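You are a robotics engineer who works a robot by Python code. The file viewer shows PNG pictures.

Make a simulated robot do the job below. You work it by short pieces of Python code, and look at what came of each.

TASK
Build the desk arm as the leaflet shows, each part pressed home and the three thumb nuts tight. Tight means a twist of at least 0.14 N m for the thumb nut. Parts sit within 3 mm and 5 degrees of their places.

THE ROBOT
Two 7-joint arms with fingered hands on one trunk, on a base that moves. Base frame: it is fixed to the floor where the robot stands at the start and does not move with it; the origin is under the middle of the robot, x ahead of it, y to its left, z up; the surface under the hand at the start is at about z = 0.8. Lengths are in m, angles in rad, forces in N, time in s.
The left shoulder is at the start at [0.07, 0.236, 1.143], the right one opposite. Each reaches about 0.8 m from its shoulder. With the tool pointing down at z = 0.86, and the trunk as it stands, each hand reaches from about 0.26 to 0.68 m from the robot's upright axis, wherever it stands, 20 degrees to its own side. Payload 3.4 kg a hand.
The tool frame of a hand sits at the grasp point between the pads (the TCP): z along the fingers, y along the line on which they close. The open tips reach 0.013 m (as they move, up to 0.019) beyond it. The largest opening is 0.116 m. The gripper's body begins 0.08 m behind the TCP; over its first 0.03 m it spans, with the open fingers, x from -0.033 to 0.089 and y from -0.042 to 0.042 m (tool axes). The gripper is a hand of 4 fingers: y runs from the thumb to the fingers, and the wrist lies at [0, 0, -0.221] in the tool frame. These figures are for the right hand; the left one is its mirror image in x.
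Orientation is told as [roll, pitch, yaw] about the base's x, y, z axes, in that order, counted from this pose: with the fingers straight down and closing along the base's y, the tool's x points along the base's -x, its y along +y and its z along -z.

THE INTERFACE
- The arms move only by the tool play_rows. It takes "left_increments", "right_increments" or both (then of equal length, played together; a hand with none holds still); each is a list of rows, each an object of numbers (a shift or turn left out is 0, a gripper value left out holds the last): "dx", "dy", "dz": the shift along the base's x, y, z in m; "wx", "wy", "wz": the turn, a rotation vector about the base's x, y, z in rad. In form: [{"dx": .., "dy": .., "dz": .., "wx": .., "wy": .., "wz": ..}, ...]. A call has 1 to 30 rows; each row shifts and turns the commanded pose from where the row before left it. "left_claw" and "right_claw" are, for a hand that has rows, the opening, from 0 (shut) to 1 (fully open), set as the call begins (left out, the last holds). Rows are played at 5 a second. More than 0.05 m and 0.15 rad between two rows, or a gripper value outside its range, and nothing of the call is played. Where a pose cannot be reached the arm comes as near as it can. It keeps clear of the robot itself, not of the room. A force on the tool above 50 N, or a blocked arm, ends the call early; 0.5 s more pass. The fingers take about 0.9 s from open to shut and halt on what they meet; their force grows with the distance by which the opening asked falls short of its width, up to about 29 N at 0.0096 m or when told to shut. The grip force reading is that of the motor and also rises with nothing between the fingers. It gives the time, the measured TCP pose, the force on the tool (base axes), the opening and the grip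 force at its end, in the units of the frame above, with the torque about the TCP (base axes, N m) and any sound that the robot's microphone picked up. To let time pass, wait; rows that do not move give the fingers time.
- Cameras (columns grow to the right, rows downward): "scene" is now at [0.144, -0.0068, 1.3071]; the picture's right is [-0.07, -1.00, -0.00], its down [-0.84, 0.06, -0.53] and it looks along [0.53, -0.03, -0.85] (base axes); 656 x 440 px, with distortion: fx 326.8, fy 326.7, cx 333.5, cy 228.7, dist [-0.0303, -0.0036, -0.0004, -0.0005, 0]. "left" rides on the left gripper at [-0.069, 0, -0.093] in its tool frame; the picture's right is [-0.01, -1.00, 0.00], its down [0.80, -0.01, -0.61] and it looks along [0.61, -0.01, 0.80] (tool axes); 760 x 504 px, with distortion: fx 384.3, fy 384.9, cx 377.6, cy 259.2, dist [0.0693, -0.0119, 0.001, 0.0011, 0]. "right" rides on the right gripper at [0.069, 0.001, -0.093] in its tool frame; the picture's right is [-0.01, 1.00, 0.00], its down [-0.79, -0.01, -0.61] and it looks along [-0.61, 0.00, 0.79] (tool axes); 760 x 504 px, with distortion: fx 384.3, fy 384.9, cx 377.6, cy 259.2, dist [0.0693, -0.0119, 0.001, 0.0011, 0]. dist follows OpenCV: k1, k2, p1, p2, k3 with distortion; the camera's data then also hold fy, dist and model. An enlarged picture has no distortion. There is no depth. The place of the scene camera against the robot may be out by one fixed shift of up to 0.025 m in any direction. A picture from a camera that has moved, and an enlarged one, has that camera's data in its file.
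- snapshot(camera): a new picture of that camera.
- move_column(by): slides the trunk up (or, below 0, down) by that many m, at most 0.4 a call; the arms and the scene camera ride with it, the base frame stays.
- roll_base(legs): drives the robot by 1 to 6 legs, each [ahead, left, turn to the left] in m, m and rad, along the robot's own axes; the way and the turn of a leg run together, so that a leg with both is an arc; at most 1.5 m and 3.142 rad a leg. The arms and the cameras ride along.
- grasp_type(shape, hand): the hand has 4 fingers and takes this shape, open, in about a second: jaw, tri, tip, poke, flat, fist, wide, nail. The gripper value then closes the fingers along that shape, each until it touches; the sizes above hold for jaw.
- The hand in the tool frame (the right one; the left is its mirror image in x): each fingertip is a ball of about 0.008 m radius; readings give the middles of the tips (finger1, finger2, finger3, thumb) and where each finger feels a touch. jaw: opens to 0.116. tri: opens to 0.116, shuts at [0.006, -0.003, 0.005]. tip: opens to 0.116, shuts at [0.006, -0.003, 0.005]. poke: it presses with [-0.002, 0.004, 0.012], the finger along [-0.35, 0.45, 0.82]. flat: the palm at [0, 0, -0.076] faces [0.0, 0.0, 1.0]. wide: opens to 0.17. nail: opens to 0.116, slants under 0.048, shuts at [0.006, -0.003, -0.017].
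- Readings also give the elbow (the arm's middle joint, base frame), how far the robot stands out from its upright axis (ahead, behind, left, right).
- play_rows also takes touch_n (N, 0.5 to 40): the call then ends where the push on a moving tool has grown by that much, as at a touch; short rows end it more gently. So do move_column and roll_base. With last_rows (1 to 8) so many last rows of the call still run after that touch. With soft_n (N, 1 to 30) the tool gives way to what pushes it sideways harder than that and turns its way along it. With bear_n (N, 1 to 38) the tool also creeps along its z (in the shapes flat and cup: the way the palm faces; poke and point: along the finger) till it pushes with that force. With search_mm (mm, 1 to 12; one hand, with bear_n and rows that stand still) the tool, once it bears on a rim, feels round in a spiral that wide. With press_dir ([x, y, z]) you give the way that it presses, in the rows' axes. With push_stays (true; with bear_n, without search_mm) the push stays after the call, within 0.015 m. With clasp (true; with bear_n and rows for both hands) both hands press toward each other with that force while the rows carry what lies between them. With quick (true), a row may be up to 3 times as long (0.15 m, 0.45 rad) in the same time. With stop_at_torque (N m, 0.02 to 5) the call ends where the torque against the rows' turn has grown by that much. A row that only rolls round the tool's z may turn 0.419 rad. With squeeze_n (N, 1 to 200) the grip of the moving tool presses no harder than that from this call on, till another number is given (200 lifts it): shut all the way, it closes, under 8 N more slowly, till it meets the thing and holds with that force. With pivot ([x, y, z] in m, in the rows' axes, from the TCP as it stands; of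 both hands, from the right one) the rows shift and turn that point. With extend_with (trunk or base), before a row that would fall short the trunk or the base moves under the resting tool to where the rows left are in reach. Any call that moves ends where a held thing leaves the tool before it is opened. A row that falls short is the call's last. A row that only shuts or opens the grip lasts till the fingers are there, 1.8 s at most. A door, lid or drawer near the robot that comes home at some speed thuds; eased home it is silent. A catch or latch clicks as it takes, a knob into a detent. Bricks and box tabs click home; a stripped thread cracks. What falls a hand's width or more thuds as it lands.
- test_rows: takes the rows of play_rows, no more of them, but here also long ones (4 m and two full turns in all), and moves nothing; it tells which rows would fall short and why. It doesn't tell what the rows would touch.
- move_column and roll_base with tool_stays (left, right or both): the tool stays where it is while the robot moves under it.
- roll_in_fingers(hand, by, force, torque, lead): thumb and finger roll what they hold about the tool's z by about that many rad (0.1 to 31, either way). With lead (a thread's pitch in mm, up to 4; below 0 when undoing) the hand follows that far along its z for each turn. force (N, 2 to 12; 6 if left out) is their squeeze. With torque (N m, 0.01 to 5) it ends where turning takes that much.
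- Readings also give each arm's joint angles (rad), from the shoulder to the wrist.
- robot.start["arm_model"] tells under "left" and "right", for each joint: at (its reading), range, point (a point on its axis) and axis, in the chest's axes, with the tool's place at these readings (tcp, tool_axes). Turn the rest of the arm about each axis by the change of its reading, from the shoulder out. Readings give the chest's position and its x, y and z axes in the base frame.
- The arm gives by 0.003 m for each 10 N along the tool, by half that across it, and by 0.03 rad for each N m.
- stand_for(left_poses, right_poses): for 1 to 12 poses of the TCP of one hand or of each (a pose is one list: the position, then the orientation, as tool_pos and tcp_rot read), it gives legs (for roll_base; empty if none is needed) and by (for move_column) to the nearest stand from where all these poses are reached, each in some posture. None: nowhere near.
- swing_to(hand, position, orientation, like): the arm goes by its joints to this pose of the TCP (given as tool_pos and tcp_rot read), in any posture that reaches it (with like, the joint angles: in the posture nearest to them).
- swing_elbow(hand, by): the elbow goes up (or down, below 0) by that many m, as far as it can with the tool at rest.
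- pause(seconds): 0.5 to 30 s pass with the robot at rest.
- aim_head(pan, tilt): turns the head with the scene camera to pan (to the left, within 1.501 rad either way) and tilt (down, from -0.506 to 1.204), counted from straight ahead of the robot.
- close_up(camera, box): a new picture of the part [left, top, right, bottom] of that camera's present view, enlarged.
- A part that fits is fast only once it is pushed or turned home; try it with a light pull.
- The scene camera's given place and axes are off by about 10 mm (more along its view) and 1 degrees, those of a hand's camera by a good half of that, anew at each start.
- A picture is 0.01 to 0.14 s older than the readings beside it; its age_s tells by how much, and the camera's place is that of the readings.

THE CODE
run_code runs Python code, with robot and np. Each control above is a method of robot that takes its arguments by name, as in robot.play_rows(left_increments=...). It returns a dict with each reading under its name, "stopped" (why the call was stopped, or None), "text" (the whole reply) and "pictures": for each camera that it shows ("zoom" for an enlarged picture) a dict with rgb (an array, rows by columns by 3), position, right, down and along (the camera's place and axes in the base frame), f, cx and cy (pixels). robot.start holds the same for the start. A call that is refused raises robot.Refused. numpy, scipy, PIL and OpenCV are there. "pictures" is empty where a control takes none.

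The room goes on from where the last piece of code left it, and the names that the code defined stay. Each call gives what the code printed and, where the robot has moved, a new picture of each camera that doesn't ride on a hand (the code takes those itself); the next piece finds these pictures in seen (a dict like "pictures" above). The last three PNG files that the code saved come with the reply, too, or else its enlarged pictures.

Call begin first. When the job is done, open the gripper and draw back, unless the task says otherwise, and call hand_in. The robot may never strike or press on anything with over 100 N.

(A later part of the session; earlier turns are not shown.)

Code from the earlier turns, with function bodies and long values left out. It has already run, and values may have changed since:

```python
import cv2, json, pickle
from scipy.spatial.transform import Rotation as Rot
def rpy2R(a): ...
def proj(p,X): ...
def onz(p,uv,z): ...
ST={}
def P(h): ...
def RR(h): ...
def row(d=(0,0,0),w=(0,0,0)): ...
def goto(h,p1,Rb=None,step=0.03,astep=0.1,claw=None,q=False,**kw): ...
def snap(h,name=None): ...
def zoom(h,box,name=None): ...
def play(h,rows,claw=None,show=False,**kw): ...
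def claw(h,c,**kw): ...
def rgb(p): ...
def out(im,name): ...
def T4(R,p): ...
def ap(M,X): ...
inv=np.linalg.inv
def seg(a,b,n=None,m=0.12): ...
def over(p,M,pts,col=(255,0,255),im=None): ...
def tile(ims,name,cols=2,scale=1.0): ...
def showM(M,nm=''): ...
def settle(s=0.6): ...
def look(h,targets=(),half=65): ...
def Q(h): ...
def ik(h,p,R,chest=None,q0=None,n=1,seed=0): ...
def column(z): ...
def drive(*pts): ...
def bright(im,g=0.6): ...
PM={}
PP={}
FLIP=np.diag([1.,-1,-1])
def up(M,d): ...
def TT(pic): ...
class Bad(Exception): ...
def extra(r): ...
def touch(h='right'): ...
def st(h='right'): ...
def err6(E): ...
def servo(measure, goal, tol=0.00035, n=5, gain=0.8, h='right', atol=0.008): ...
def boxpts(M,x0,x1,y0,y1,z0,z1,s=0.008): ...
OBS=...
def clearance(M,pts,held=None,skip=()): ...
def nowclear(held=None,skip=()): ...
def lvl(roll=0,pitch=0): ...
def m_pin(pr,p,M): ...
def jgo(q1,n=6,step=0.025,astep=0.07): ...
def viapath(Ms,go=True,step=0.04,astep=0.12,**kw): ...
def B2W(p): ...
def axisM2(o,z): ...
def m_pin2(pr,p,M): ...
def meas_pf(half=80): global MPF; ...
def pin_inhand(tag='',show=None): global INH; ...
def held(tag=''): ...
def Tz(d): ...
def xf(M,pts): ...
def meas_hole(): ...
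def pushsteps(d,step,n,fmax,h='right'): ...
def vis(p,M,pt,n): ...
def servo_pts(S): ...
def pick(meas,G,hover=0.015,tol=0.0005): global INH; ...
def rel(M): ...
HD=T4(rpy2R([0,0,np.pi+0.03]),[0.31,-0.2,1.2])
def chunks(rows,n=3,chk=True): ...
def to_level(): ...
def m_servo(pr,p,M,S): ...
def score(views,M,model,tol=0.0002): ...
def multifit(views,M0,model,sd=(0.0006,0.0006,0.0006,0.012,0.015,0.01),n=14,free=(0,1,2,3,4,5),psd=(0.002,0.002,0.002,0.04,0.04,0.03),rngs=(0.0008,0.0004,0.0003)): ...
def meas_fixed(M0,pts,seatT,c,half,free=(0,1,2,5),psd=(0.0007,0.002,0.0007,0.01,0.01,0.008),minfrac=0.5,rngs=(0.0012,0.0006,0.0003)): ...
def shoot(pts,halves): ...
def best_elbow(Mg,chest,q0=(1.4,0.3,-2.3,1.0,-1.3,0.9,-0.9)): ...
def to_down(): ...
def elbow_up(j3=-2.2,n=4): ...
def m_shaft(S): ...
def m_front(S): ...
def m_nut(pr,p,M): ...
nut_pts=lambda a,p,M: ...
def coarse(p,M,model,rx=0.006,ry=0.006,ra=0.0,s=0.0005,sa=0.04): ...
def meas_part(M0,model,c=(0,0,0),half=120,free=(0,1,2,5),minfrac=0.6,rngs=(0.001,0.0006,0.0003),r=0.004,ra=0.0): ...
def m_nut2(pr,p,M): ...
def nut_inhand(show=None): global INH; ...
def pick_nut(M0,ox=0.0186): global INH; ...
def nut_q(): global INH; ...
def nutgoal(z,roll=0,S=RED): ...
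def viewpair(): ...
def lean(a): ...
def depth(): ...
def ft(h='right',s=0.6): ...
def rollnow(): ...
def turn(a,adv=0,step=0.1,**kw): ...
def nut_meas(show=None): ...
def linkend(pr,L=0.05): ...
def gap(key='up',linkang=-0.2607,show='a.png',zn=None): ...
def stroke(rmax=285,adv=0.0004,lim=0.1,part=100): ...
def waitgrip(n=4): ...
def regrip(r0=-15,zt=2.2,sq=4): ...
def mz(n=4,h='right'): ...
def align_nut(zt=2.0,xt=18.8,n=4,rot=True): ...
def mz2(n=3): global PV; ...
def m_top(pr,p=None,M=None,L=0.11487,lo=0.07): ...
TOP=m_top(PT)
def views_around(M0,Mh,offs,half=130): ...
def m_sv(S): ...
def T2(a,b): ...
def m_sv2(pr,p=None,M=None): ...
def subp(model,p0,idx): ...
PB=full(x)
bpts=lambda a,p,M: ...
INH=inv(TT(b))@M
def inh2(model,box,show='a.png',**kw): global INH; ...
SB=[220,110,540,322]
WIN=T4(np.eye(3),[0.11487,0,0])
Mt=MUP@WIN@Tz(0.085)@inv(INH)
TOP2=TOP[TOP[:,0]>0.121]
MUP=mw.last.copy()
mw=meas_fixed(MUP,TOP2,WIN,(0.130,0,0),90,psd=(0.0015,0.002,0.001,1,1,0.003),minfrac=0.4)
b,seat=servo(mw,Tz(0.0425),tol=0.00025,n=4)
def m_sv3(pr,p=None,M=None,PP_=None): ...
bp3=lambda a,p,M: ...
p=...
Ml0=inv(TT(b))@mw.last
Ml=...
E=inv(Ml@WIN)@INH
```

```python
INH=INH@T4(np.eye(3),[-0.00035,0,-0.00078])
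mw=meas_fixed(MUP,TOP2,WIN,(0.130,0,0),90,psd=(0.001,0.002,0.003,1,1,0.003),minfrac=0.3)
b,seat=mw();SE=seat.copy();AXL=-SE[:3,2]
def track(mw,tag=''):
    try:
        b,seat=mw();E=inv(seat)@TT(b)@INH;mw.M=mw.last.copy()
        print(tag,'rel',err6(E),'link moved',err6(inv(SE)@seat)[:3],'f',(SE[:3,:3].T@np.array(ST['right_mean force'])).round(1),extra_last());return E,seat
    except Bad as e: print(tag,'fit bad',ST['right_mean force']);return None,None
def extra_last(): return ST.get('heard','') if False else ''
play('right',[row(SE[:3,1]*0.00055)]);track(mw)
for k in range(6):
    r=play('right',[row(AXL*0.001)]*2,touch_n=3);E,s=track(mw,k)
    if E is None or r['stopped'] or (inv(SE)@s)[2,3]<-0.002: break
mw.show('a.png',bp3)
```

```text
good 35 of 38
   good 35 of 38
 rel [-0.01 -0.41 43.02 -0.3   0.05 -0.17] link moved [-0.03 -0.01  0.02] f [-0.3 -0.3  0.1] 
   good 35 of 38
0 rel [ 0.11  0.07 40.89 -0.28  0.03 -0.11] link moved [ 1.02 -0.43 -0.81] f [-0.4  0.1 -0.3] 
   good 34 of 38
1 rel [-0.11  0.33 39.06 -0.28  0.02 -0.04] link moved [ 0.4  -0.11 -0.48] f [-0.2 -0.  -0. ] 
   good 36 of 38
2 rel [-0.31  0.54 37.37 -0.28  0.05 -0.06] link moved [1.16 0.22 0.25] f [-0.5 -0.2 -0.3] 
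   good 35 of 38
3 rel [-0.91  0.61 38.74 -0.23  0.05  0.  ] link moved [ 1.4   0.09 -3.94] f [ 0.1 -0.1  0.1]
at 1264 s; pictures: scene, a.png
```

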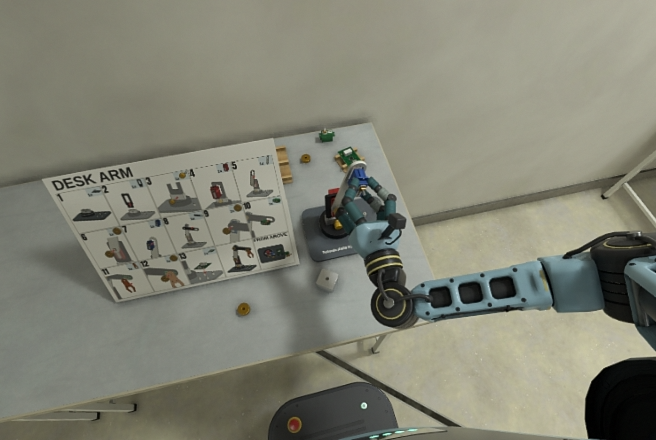

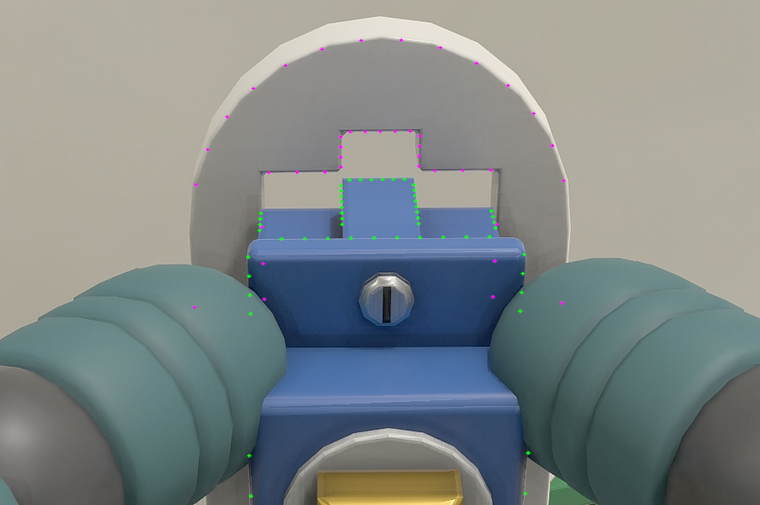

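```python
play('right',[row(SE[:3,0]*0.0007-SE[:3,1]*0.0005)]);E,s=track(mw)
for k in range(7):
    c=-np.clip(ap(E,[0,0,-E[2,3]])[:2]*0.5,-0.0004,0.0004);c[np.abs(c)<0.00012]=0
    r=play('right',[row(AXL*0.001+SE[:3,:2]@c),row(AXL*0.001)],touch_n=3);E,s=track(mw,k)
    if E is None or r['stopped'] or abs(np.array(ST['right_mean force'])@AXL)>2: break
mw.show('a.png',bp3)
```

```text
good 35 of 38
 rel [-0.07 -0.49 37.48 -0.14  0.04 -0.05] link moved [ 0.81 -0.28 -2.61] f [-0.1 -0.2  0.1] 
   good 35 of 38
0 rel [-0.54 -0.12 38.48 -0.28  0.05 -0.02] link moved [ 1.26  0.05 -5.61] f [0.5 0.1 0.1] 
   good 17 of 37
1 rel [-0.82 -0.31 30.39 -0.25  0.05  0.  ] link moved [ 3.    0.6  -0.38] f [-0.5  0.2  0.1] 
   good 34 of 37
2 rel [ 0.6   0.38 35.72 -0.22  0.01  0.03] link moved [ 1.54  0.44 -6.95] f [-0.5 -0.3 -0. ] 
   good 34 of 38
3 rel [-0.02  0.11 35.88 -0.16 -0.03  0.1 ] link moved [ 1.82  0.78 -9.23] f [ 1.2 -0.2  0. ] 
   good 35 of 38
4 rel [-0.67  0.03 35.53 -0.24 -0.12  0.2 ] link moved [  1.69   0.49 -11.13] f [2.6 0.1 0.3] 
   good 34 of 36
5 rel [-0.17  0.32 34.31 -0.25  0.01  0.22] link moved [  2.82   0.72 -11.28] f [ 1.1 -0.5  0.7] 
   good 33 of 36
6 rel [ 0.12  0.31 34.25 -0.3  -0.05  0.25] link moved [  1.77   0.49 -14.89] f [ 2.2 -0.1  0.9]
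at 1275 s; pictures: scene, a.png
```

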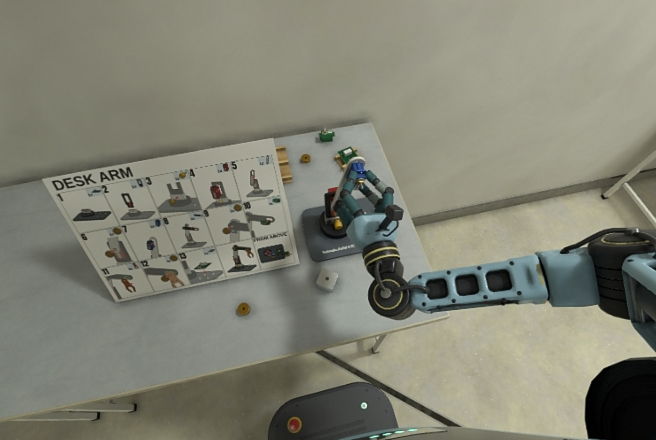

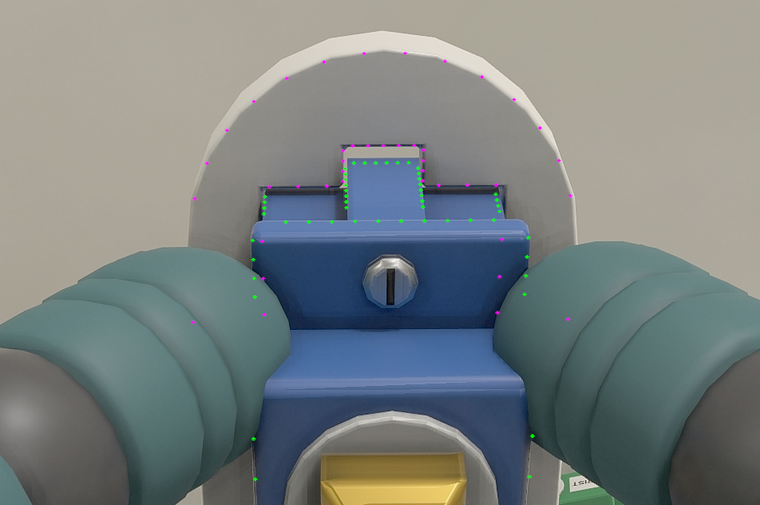

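```python
def tilt_about(P0,w,n=4):
    pv=P0-P('right');return play('right',[row(w=np.array(w)/n)]*n,pivot=[float(v) for v in pv])
yw=np.array([-0.07,0.9975,0])
Wc=s[:3,3].copy()
tilt_about(Wc,yw*0.065)
Rt=Rot.from_rotvec(yw*0.065).as_matrix()
mw.M=T4(np.eye(3),Wc)@T4(Rt,[0,0,0])@T4(np.eye(3),-Wc)@mw.M;AXL=Rt@AXL;SE2=mw.M@WIN
E,s=track(mw);print(ST['right_moment'])
for k in range(4):
    r=play('right',[row(AXL*0.001)],touch_n=3);E,s=track(mw,k)
    if E is None or r['stopped'] or abs(np.array(ST['right_mean force'])@AXL)>3: break
mw.show('a.png',bp3)
def scz(X,hw=45,name='b.png'):
    ps=robot.snapshot(camera='scene')['pictures']['scene'];u=proj(ps,np.array(X,float));zz=zoom('scene',[u[0]-hw,u[1]-hw*0.67,u[0]+hw,u[1]+hw*0.67])
    if name: out(bright(rgb(zz)),name)
    return zz
scz([0.45,-0.12,0.93],75)
```

```text
good 20 of 38
 rel [-0.78  0.05 34.29 -0.16  0.2   0.42] link moved [  2.03   1.74 -13.09] f [ 1.8 -0.1  0.3] 
[0.0, -0.08, -0.02]
   good 18 of 36
0 rel [-0.57  0.01 32.57 -0.16  0.38  0.55] link moved [  2.31   0.71 -12.87] f [ 0.5 -0.3  0.3] 
   good 18 of 36
1 rel [-0.91  0.22 32.68 -0.17  0.27  0.49] link moved [  2.64   0.37 -13.09] f [ 1.4 -0.4  0.5] 
   good 14 of 34
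2 rel [-3.04  0.2  21.2  -0.14  0.4   0.55] link moved [ 6.03  0.74 -3.94] f [-0.1 -0.   0.5] 
   good 27 of 33
3 rel [-1.56  0.31 22.55 -0.16  0.25  0.49] link moved [ 3.88  0.77 -6.92] f [ 2.5 -0.5  1. ]
at 1282 s; pictures: scene, a.png, b.png
```

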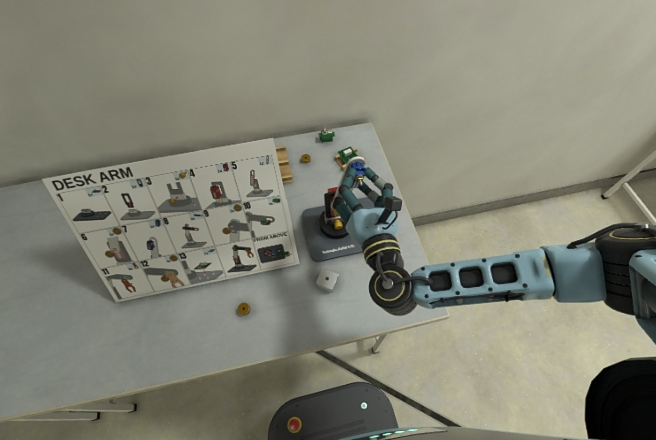

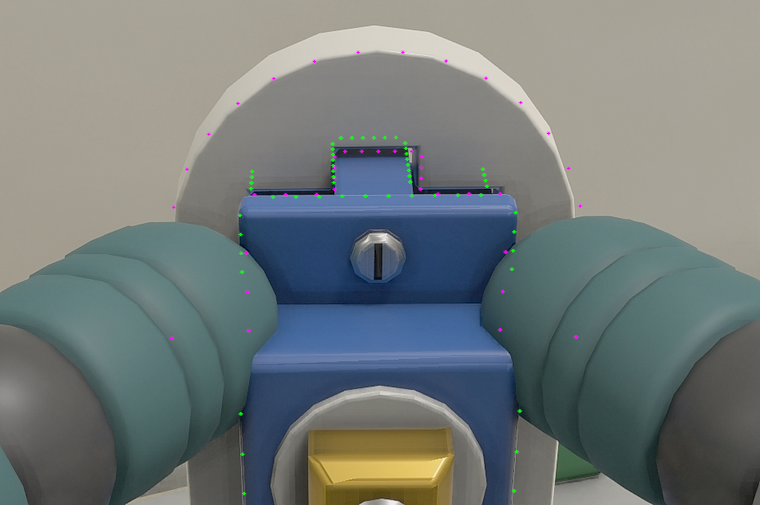

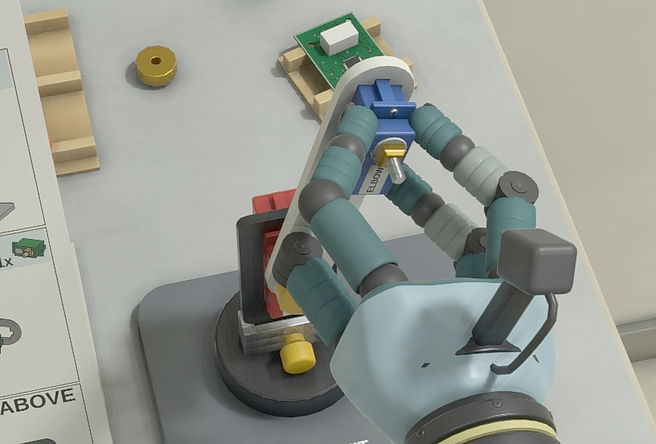

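```python
def guided(ax,step,n,fmax,kl=0.0003,h='right',flat=5):
    p0=P(h)
    for k in range(n):
        f=np.array(ST[h+'_mean force']);fl=f-ax*(f@ax);c=np.where(np.linalg.norm(fl)>0.7,1,0)*np.clip(fl*kl,-0.0008,0.0008)
        r=play(h,[row(ax*step+c)]);r2=settle(0.5);f=np.array(ST[h+'_mean force']);R=RR(h)
        print('  ',k,'along %.1f'%((P(h)-p0)@ax*1000),'f_ax %.1f'%(-f@ax),'f_tool',(R.T@f).round(1),'M',(R.T@np.array(ST[h+'_moment'])).round(2),extra(r2))
        if -f@ax>fmax or r['stopped'] or np.linalg.norm(f-ax*(f@ax))>flat: break
settle();guided(AXL,0.0012,16,3.0)
z=zoom('right',[250,60,510,232]);out(bright(rgb(z)),'a.png');scz([0.45,-0.12,1.0],45)
```

```text
0 along 0.5 f_ax 1.5 f_tool [ 1.6  0.  -1.5] M [ 0.01  0.06 -0.  ] 
   1 along 1.2 f_ax -0.0 f_tool [-0.1  0.   0. ] M [ 0.05 -0.   -0.02] 
   2 along 3.6 f_ax 0.1 f_tool [-0.7  0.5 -0.1] M [-0.03  0.03  0.02] 
   3 along 3.7 f_ax 0.2 f_tool [-0.4  0.5 -0.2] M [-0.01  0.01 -0.03] 
   4 along 5.1 f_ax -0.1 f_tool [-1.1  0.1  0.1] M [-0.   -0.05 -0.02] 
   5 along 6.8 f_ax 0.3 f_tool [-0.4  0.  -0.4] M [0.02 0.   0.01] 
   6 along 6.7 f_ax -0.2 f_tool [-0.   0.8  0.2] M [ 0.01 -0.   -0.02] 
   7 along 8.3 f_ax -0.0 f_tool [-0.5  0.2  0. ] M [-0.   -0.   -0.03] 
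   8 along 9.6 f_ax -0.0 f_tool [0.3 0.9 0.1] M [-0.03  0.02  0.01] 
   9 along 11.6 f_ax 0.4 f_tool [-0.7 -0.1 -0.4] M [-0.   -0.01  0.02] 
   10 along 11.8 f_ax 1.4 f_tool [ 0.3  0.5 -1.4] M [-0.02  0.05  0.01] 
   11 along 11.7 f_ax 2.8 f_tool [ 1.2 -0.4 -2.8] M [-0.01 -0.05  0.03] 
   12 along 13.3 f_ax 3.5 f_tool [-0.   0.5 -3.5] M [-0.   -0.08 -0.04]
at 1296 s; pictures: scene, a.png, b.png
```

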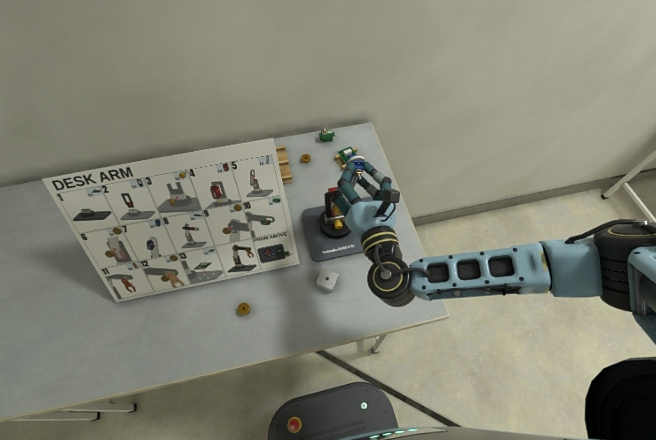

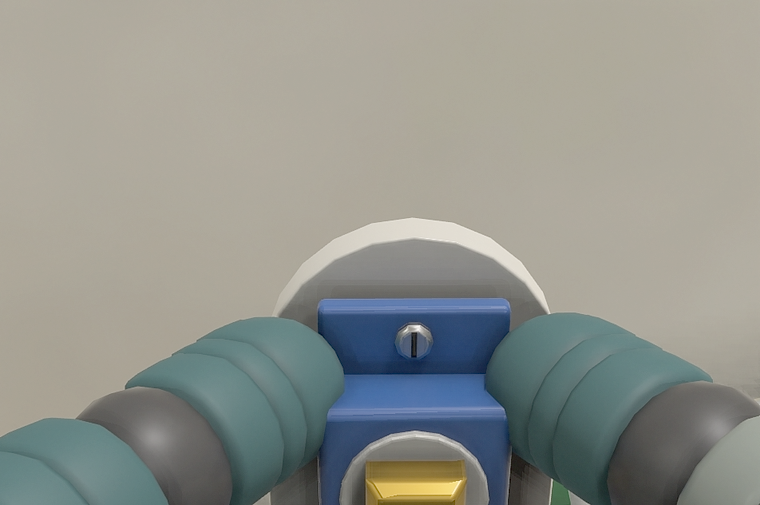

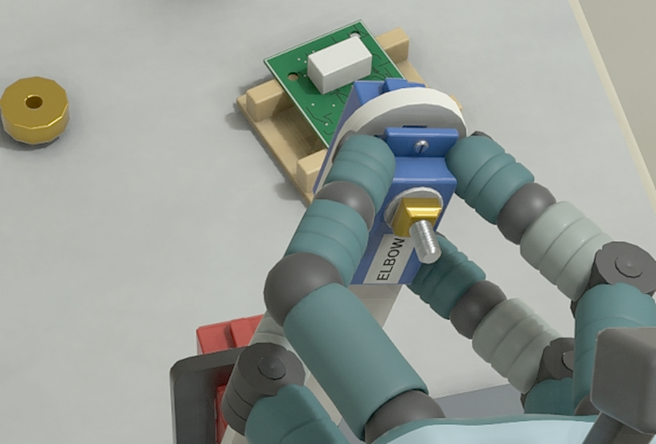

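```python
HOLD=False
play('right',[row(-AXL*0.001)]*3);settle()
claw('right',0.23);settle();st();touch()
play('right',[row(-AXL*0.0015)]*12);st()
claw('right',0.4);play('right',[row(-AXL*0.005)]*5);st()
b,zs=look('right',[ap(MUP,[0.118,0,0.005])],130);out(bright(rgb(zs[0])),'a.png');scz([0.45,-0.12,1.0],45)
```

```text
right t 1299.6 pos [ 0.4298 -0.1217  1.0298] rel.level [-0.0288 -0.0271  0.2644] F [-0.2 -0.6 -0.2] M [0.02, -0.04, 0.0] w 0.0253 gf 0.1 
   touch None
right t 1302.4 pos [ 0.4128 -0.1215  1.0325] rel.level [-0.0298 -0.0271  0.2624] F [-1.   0.4  0.6] M [0.02, 0.01, 0.0] w 0.0253 gf 0.1 
right t 1304.7 pos [ 0.3896 -0.1238  1.0332] rel.level [-0.0298 -0.0275  0.2644] F [-0.2  1.   0.5] M [0.02, 0.01, -0.03] w 0.0454 gf 0.0
at 1305 s; pictures: scene, a.png, b.png
```

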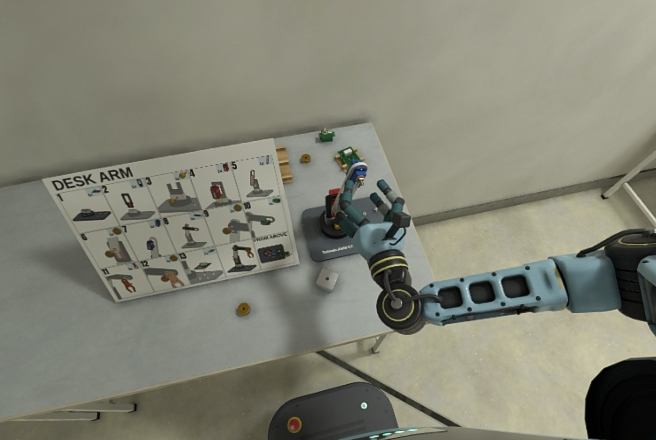

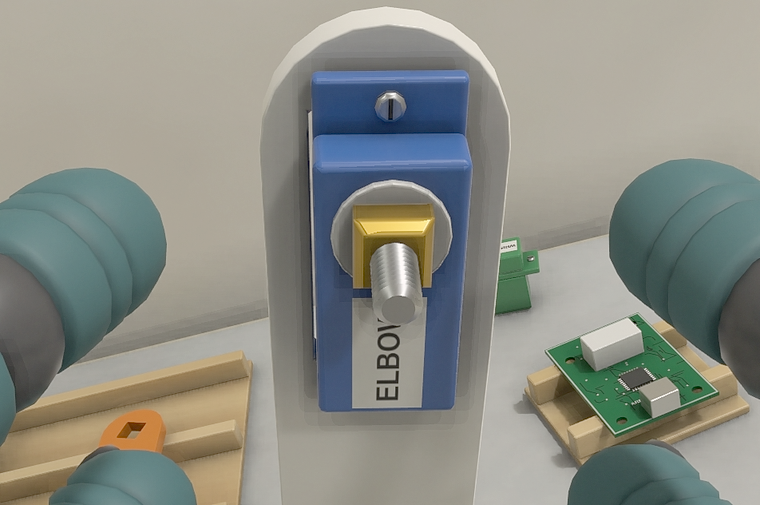

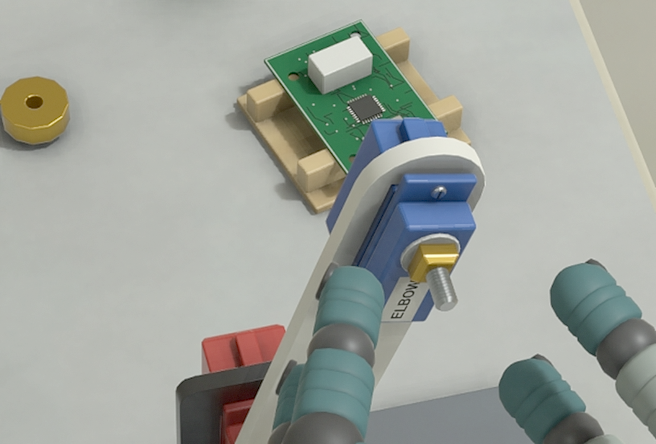

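```python
Ms0=MUP@WIN@Tz(0.017)
M1=coarse(zs[0],Ms0,bpts,0.004,0.004,0.0)
Msv=multifit(zs,M1,bpts,n=8,sd=(0.0005,0.0005,0.002,0.01,0.02,0.005),psd=(0.003,0.003,0.006,0.05,0.08,0.03));print(err6(inv(MUP@WIN)@Msv))
out(bright(over(zs[0],Msv,bpts(0,zs[0],Msv))),'a.png')
claw('right',0.02,squeeze_n=10);settle(1.0)
Rcur=RR('right');pt=ap(Msv,[-0.005,0,0.0]);tgt=pt-Rcur@np.array([-0.019,0,0.0148+0.008])
goto('right',tgt-Rcur[:,2]*0.012,step=0.008,touch_n=3);goto('right',tgt,step=0.004,touch_n=3)
zb0=scz([0.42,-0.12,0.81],45,'b.png');out(bright(rgb(snap('right'))),'c.png')
```

```text
score 64.1 [-1.41 -0.05 -3.81 -0.85  1.07 -0.18]
   score 63.8 [-0.08  0.25 -0.52  0.06  1.47 -0.48]
   score 63.8 [-0.07  0.26 -0.49  0.11  1.42 -0.48]
[ 2.59 -0.55 13.19 -0.85  1.07 -0.18]
right t 1309.5 pos [ 0.3833 -0.129   1.0443] rel.level [-0.0278 -0.0275  0.2644] F [-0.1 -0.2 -0.1] M [-0.02, -0.01, -0.01] w 0.0018 gf 0.0 
right t 1310.8 pos [ 0.3959 -0.1299  1.0427] rel.level [-0.0268 -0.0259  0.2625] F [-0.4 -0.2  1. ] M [-0.01, 0.01, 0.02] w 0.0018 gf 0.1
at 1311 s; pictures: scene, a.png, b.png, c.png
```

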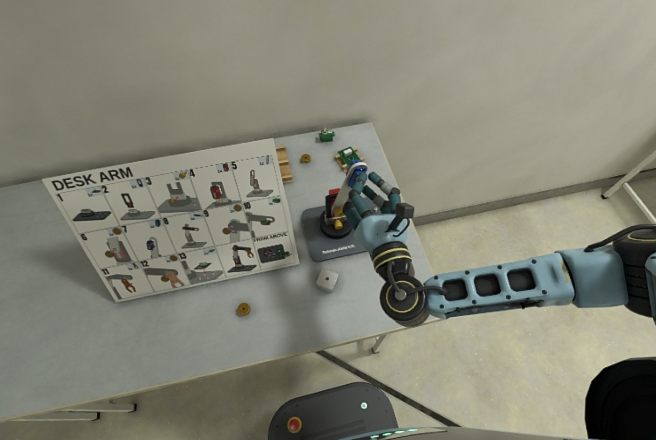

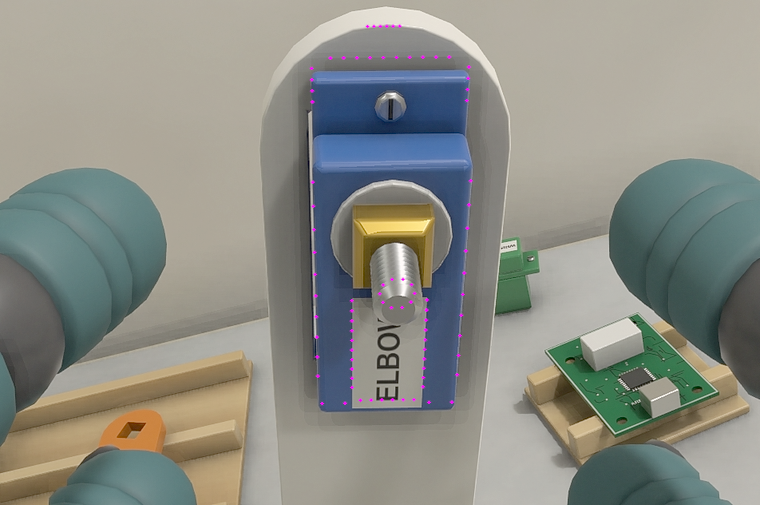

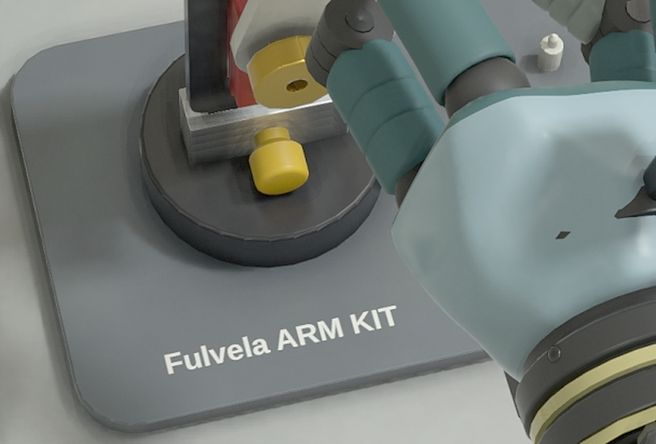

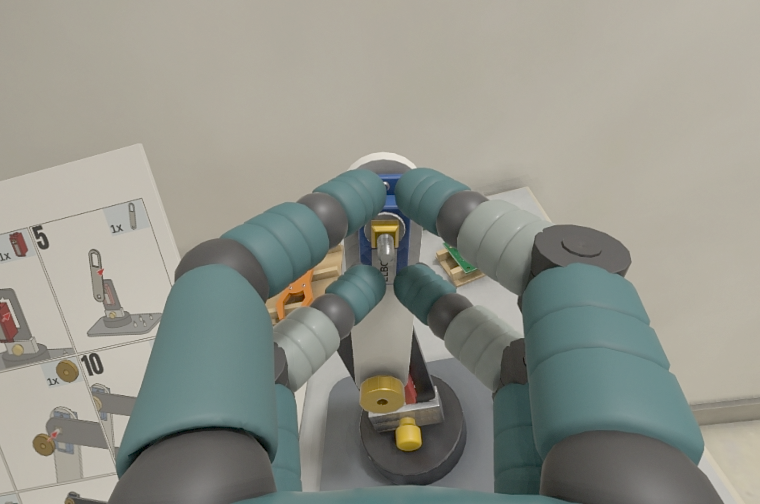

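```python
AXP=np.array([0.9975,0.07,-0.015]);AXP/=np.linalg.norm(AXP)
play('right',[row((0,0,-0.001))])
play('right',[row(AXP*0.0015)]*18,touch_n=2);settle();st();touch()
pushsteps(AXP,0.001,10,5.0)
zb1=scz([0.42,-0.12,0.81],45,None)
def shiftof(z0,z1,box):
    x0,y0,x1,y1=box;a=cv2.cvtColor(rgb(z0),cv2.COLOR_RGB2GRAY).astype('float32');b_=cv2.cvtColor(rgb(z1),cv2.COLOR_RGB2GRAY).astype('float32')
    r=cv2.matchTemplate(b_,a[y0:y1,x0:x1],cv2.TM_CCOEFF_NORMED);_,v,_,l=cv2.minMaxLoc(r)
    c=np.array([(x0+x1)/2,(y0+y1)/2]);X0=onz(z0,c,0.81);X1=onz(z1,c+np.array(l)-[x0,y0],0.81);return ((X1-X0)*1000).round(1),round(v,2)
print(shiftof(zb0,zb1,(150,300,400,380)))
tile([bright(rgb(zb0)),bright(rgb(zb1))],'a.png',2);out(bright(rgb(snap('right'))),'c.png')
```

```text
> stopped in row 18 (right hand): the force on the tool changed by as much as was asked; the commanded pose now lies on the row's line, as far along as the tool got
right t 1316.0 pos [ 0.4197 -0.1274  1.0433] rel.level [-0.0288 -0.0269  0.2624] F [-1.2 -1.4  0.9] M [-0.02, 0.03, 0.02] w 0.002 gf 0.1 
   touch [None, None, [-0.0211, -0.0097, 0.014], None]
   0 along 395.1 f 2.7 [-2.73 -0.44 -0.62] [-0.03, 0.02, 0.04] 
   1 along 395.3 f 3.0 [-2.98 -0.4   0.79] [0.02, 0.03, 0.04] 
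   2 along 395.3 f 4.5 [-4.45 -0.07  0.93] [0.03, 0.04, 0.11] 
   3 along 395.8 f 5.5 [-5.45 -0.89  1.56] [0.01, 0.09, 0.07] 
(array([-0. ,  0.1,  0. ]), 0.98)
at 1320 s; pictures: scene, a.png, c.png
```

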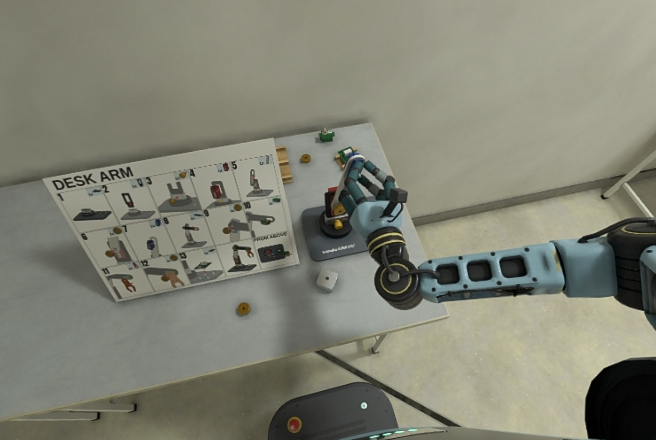

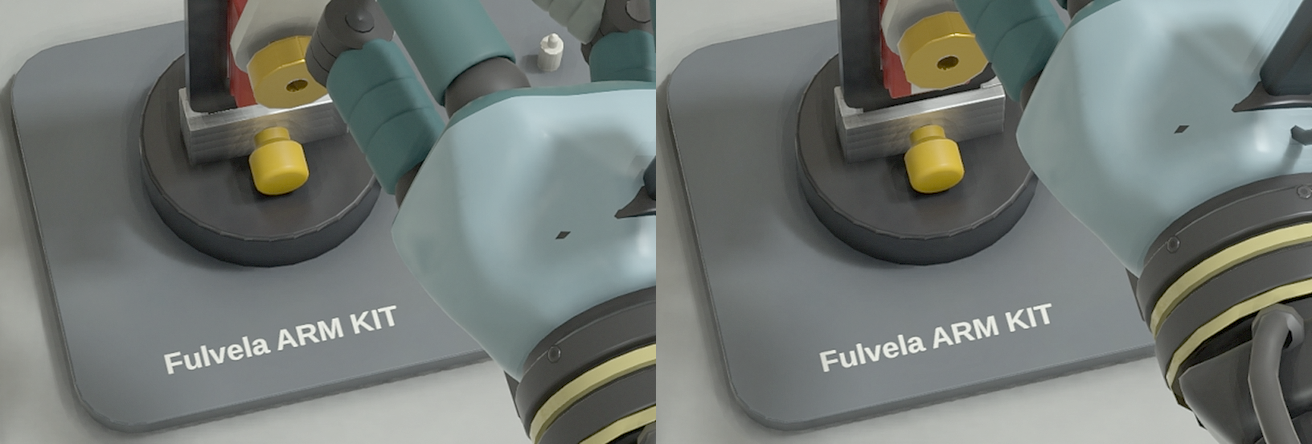

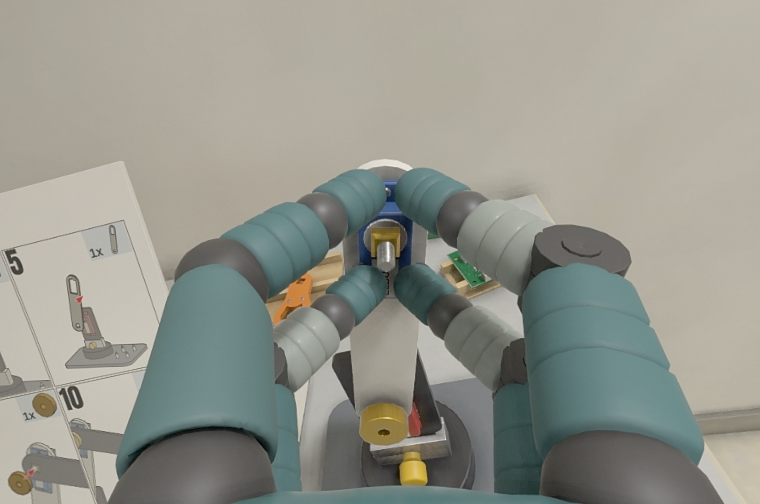

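```python
play('right',[row(-AXP*0.0015)]*4);claw('right',0.0,squeeze_n=14);settle(1.0)
play('right',[row(AXP*0.001)]*8,touch_n=2.5);settle();st();touch()
def press(ax,n,fmax,step=0.0008,zb=None,box=(150,300,400,380)):
    for k in range(n):
        r=play('right',[row(ax*step)]);r2=settle(0.5);f=np.array(ST['right_mean force']);e=extra(r)+extra(r2)
        sh=shiftof(zb,scz(ZBC,45,None),box) if zb is not None else ''
        print('  ',k,'along %.1f'%(P('right')@ax*1000),'f %.1f'%(-f@ax),f,sh,ST.get('right_touch'),e)
        if -f@ax>fmax or r['stopped'] or 'snap' in e or 'click' in e: return e
        if zb is not None and np.linalg.norm(sh[0])>1.5: print('base moves');return 'base'
ZBC=[0.42,-0.12,0.81]
press(AXP,12,10.5,zb=zb0)
out(bright(rgb(snap('right'))),'c.png');scz([0.45,-0.12,1.0],45)
```

```text
> stopped in row 6 (right hand): the force on the tool changed by as much as was asked; the commanded pose now lies on the row's line, as far along as the tool got
right t 1325.1 pos [ 0.4201 -0.1275  1.0427] rel.level [-0.0308 -0.0271  0.2614] F [-2.1 -0.1  1.3] M [-0.01, 0.04, 0.05] w 0.0 gf 13.8 
   touch None
   0 along 395.2 f 2.5 [-2.45  0.09  1.08] (array([-0. ,  0.2,  0. ]), 0.97) None 
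   1 along 396.2 f 3.6 [-3.54 -0.71 -0.21] (array([-0.1,  0.1,  0. ]), 0.98) None 
   2 along 395.7 f 4.5 [-4.4  -1.03  1.35] (array([0.1, 0. , 0. ]), 0.98) None 
   3 along 395.7 f 5.5 [-5.51 -0.2   0.45] (array([-0.1, -0.1,  0. ]), 0.97) None 
   4 along 396.1 f 5.8 [-5.79 -0.32  0.33] (array([-0.2,  0. ,  0. ]), 0.96) None 
   5 along 397.5 f 7.2 [-7.12 -1.    2.52] (array([ 0.3, -0.1,  0. ]), 0.97) None 
   6 along 399.0 f 7.6 [-7.51 -0.81  3.31] (array([ 0.2, -0.1,  0. ]), 0.98) None 
   7 along 399.0 f 7.6 [-7.55 -0.83  3.19] (array([ 0.3, -0.1,  0. ]), 0.98) None 
   8 along 399.0 f 7.5 [-7.41 -0.87  3.29] (array([ 0.5, -0.1,  0. ]), 0.98) None 
   9 along 399.9 f 7.5 [-7.39 -1.27  3.34] (array([ 0.9, -0.3,  0. ]), 0.99) None 
   10 along 401.0 f 7.1 [-7.02 -0.95  3.18] (array([ 1.3, -0.2,  0. ]), 0.99) None 
  > heard: snap
   11 along 402.3 f 7.4 [-7.4   0.26  3.5 ] (array([ 1.6, -0.2,  0. ]), 0.97) None heard: snap
at 1336 s; pictures: scene, c.png, b.png
```

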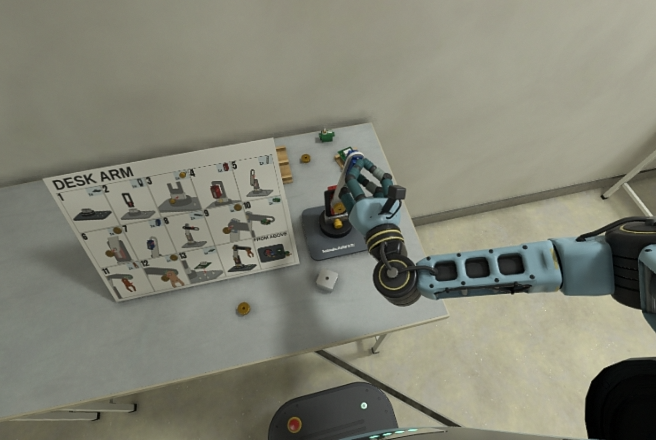

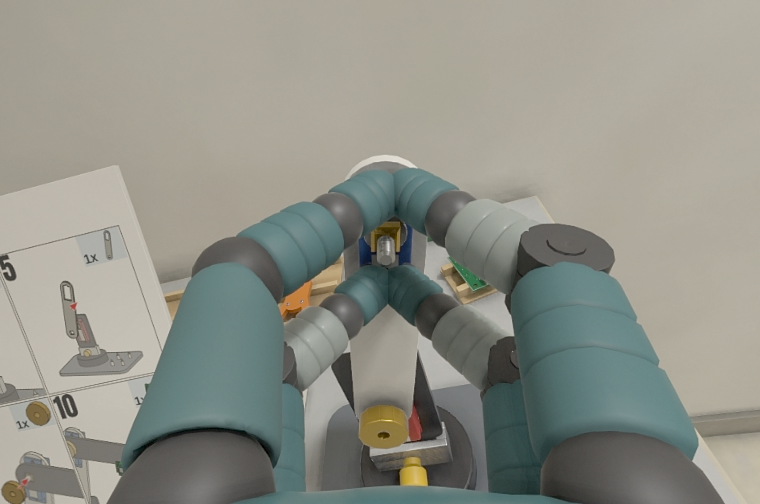

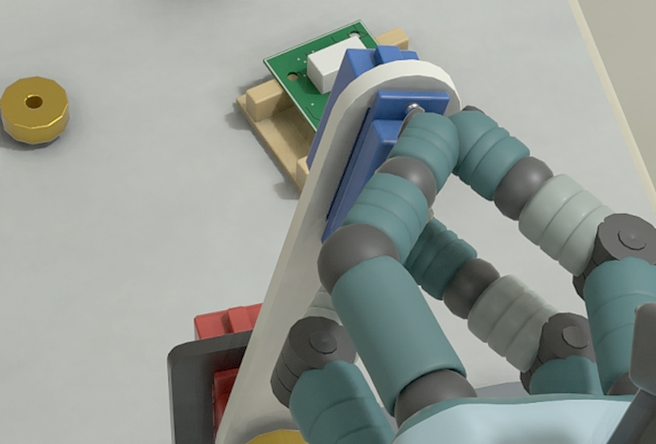

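```python
play('right',[row(-AXP*0.0008)]*12);settle();print(shiftof(zb0,scz(ZBC,45,None),(150,300,400,380)));st()
play('right',[row(-AXP*0.0015)]*12);play('right',[row(-AXP*0.006)]*4);claw('right',0.8)
play('right',[row((0,0,-0.01))]*2)
b,zs=look('right',[ap(MUP,[0.118,0,0.005])],130)
Ms0=MUP@WIN@Tz(0.012)
bpf=lambda a,p,M:(lambda q:q[q[:,2]>-0.02])(m_sv2(PB,p,M))
M1=coarse(zs[0],Ms0,bpf,0.006,0.004,0.0)
Msv=multifit(zs,M1,bpf,n=8,sd=(0.0005,0.0005,0.002,0.01,0.02,0.005),psd=(0.003,0.003,0.006,0.05,0.08,0.03));print(err6(inv(MUP@WIN)@Msv))
out(bright(over(zs[0],Msv,bpf(0,zs[0],Msv))),'a.png');scz([0.45,-0.12,1.0],45)
```

```text
(array([ 0.1, -0.1,  0. ]), 0.99)
right t 1339.3 pos [ 0.4204 -0.1279  1.0427] rel.level [-0.0298 -0.0278  0.2613] F [-1.2 -0.6 -0.2] M [-0.01, 0.03, 0.03] w 0.0 gf 13.5 
   score 71.9 [ 0.4   0.22  0.88  0.02 -0.18 -0.18]
   score 71.8 [ 0.4   0.22  0.88  0.01 -0.17 -0.19]
   score 71.8 [ 0.4   0.22  0.88  0.01 -0.18 -0.19]
[ 0.9   0.22 12.88  0.02 -0.18 -0.18]
at 1346 s; pictures: scene, a.png, b.png
```

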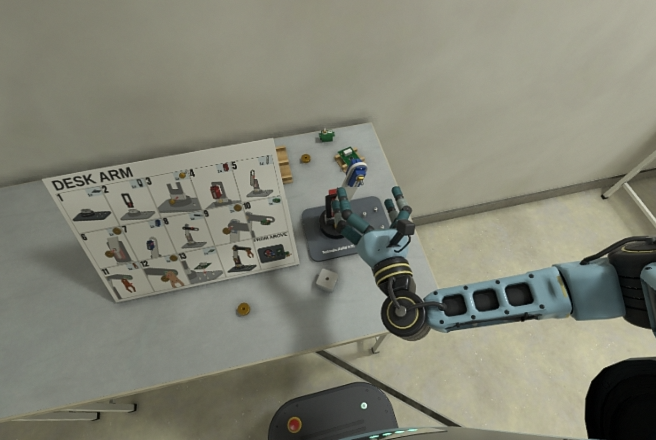

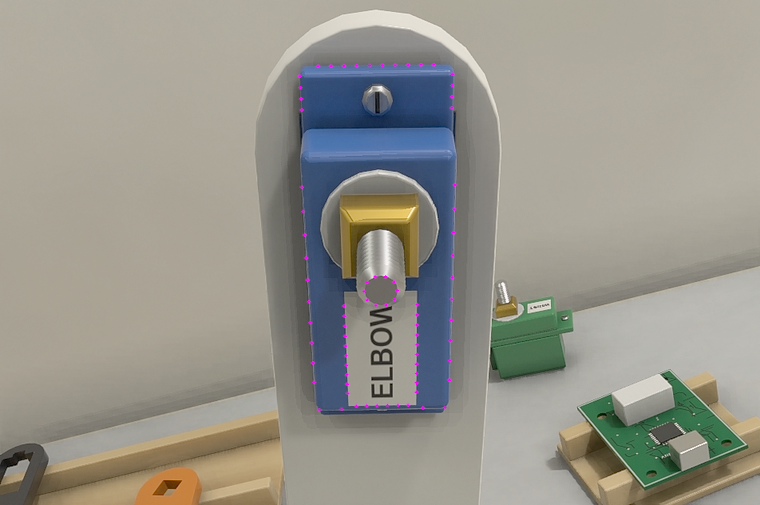

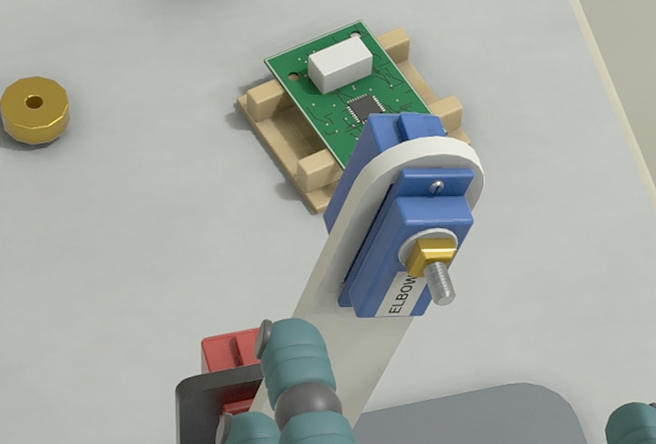

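```python
MBS=Msv.copy()
OBS['bl']=boxpts(MBS,-0.027,0.027,-0.01,0.01,-0.038,0.017)
claw('right',0.45)
viapath([T4(lvl(),[0.35,-0.27,1.06])],step=0.03)
to_down();column(1.38);elbow_up()
drive((-0.05,0.25,0.35),(0.125,0.27,0.35));st();nowclear();st('left')
showM(PM['fo']);showM(PM['cl']);print(PP['fo']*1000,PP['cl']*1000)
```

```text
right t 1349.1 pos [ 0.3505 -0.2709  1.0579] rel.level [0.001  0.0036 0.0012] F [ 0.8 -0.3  1. ] M [-0.01, 0.02, 0.02] w 0.0518 gf 0.0 
   q [ 0.52   1.325 -1.684  2.126 -1.262 -1.304 -2.403] clear {}
right t 1351.3 pos [ 0.4417 -0.3505  1.0756] rel.level [-0.013  -0.0023  0.0053] F [-0.5  0.2 -0.6] M [-0.01, -0.04, -0.03] w 0.0518 gf 0.0 
   q [ 0.646  1.401 -1.557  1.911 -1.21  -1.005 -2.182] clear {}
    [ 0.766  1.491 -1.452  2.051 -1.339 -0.447 -1.888]
    [ 0.874  1.595 -1.328  2.185 -1.477  0.119 -1.564]
    [ 0.949  1.689 -1.187  2.309 -1.635  0.654 -1.213]
    [ 1.058  1.792 -1.07   2.419 -1.763  1.175 -0.845]
right t 1359.7 pos [ 0.3023 -0.2786  1.2105] rpy [ 0.004 -0.005 -3.118] F [ 0.5 -0.7  0.5] M [0.0, 0.0, 0.05] w 0.0518 gf 0.1 
   q [ 1.185  1.318 -0.906  2.185 -1.48   1.866 -0.672] clear {}
column [-0.0922, -0.01, 1.3797] None 
   q [ 2.698  1.227 -2.546  2.183 -1.244  1.497 -0.749] elbow [0.0757, -0.4831, 1.4681] clear [0.659 0.53  0.397]
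base [0.1257 0.2716 0.349 ] None 
right t 1368.4 pos [0.582  0.1195 1.2285] rpy [ 0.003 -0.008 -2.841] F [-0.6  1.   0.5] M [-0.05, 0.01, 0.01] w 0.0518 gf 0.0 
   q [ 2.697  1.225 -2.545  2.182 -1.243  1.499 -0.749] clear {}
left t 1368.4 pos [0.4101 0.7259 1.3195] rpy [0.    0.003 0.651] F [ 0.6 -0.1 -0.7] M [0.01, 0.01, 0.0] w 0.116 gf 0.1 
 [0.6075 0.1431 0.8224] euler [0.     0.     0.0634]
 [0.6827 0.0571 0.8254] euler [0.     0.     0.0256]
[ 16.1541   8.9875 113.6961  15.765   15.2882 124.4951   5.4385  -6.9728] [ 14.6759   5.3547 -34.3544  23.5675  11.5374  14.8024]
at 1368 s; pictures: scene
```

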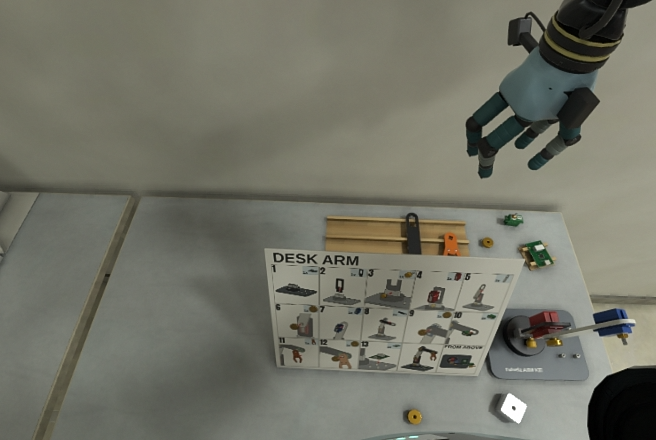

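```python
z1=zoom('scene',[272,305,400,372]);z2=zoom('scene',[385,305,510,378])
tile([bright(rgb(z1),0.8),bright(rgb(z2),0.8)],'a.png',1,1.6)
def plan(Ms,q=None,chest=None,h='right',held=None):
    q=Q(h) if q is None else q
    for M in Ms:
        s=ik(h,M[:3,3],M[:3,:3],chest=chest,q0=q)
        if not s: print('  no ik',M[:3,3]);continue
        q,pts,mg=s[0];o=clearance(M,pts,held) if h=='right' else clearL(M,pts)
        print('  ',M[:3,3].round(3),'q',q.round(2),'elbow',pts[3].round(2),'mg %.2f'%mg,{k:round(float(v),3) for k,v in o.items() if v<0.08})
    return q
MFO=PM['fo'].copy();G1=T4(FLIP,[0.055,0,0.002])
plan([up(MFO@G1,d) for d in(0.4,0.3,0.2,0.1,0.05,0.0)]+[MFO@T4(FLIP,[0.002,0,0.002])])
```

```text
[0.662 0.147 1.224] q [ 2.45  0.95 -2.46  1.82 -1.14  1.36 -0.68] elbow [ 0.47 -0.08  1.5 ] mg 0.10 {'wall': 0.026}
   [0.662 0.147 1.124] q [ 2.23  0.94 -2.5   1.84 -1.29  1.13 -0.63] elbow [ 0.49 -0.07  1.47] mg 0.07 {'wall': 0.026}
   [0.662 0.147 1.024] q [ 1.96  0.85 -2.53  1.74 -1.38  0.9  -0.59] elbow [ 0.52 -0.05  1.43] mg 0.04 {'wall': 0.026}
   [0.662 0.147 0.924] q [ 1.66  0.72 -2.51  1.52 -1.4   0.7  -0.6 ] elbow [ 0.54 -0.01  1.38] mg 0.05 {'wall': 0.026}
   [0.662 0.147 0.874] q [ 1.49  0.64 -2.48  1.36 -1.38  0.62 -0.64] elbow [0.54 0.01 1.34] mg 0.08 {'table': 0.06, 'wall': 0.026}
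   [0.662 0.147 0.824] q [ 1.32  0.55 -2.44  1.14 -1.29  0.57 -0.74] elbow [0.53 0.03 1.3 ] mg 0.12 {'table': 0.01, 'wall': 0.026}
   [0.61  0.143 0.824] q [ 1.37  0.62 -2.5   1.41 -1.61  0.52 -0.39] elbow [0.53 0.01 1.31] mg 0.07 {'leaf': 0.047, 'table': 0.01, 'wall': 0.079}
at 1368 s; pictures: a.png
```

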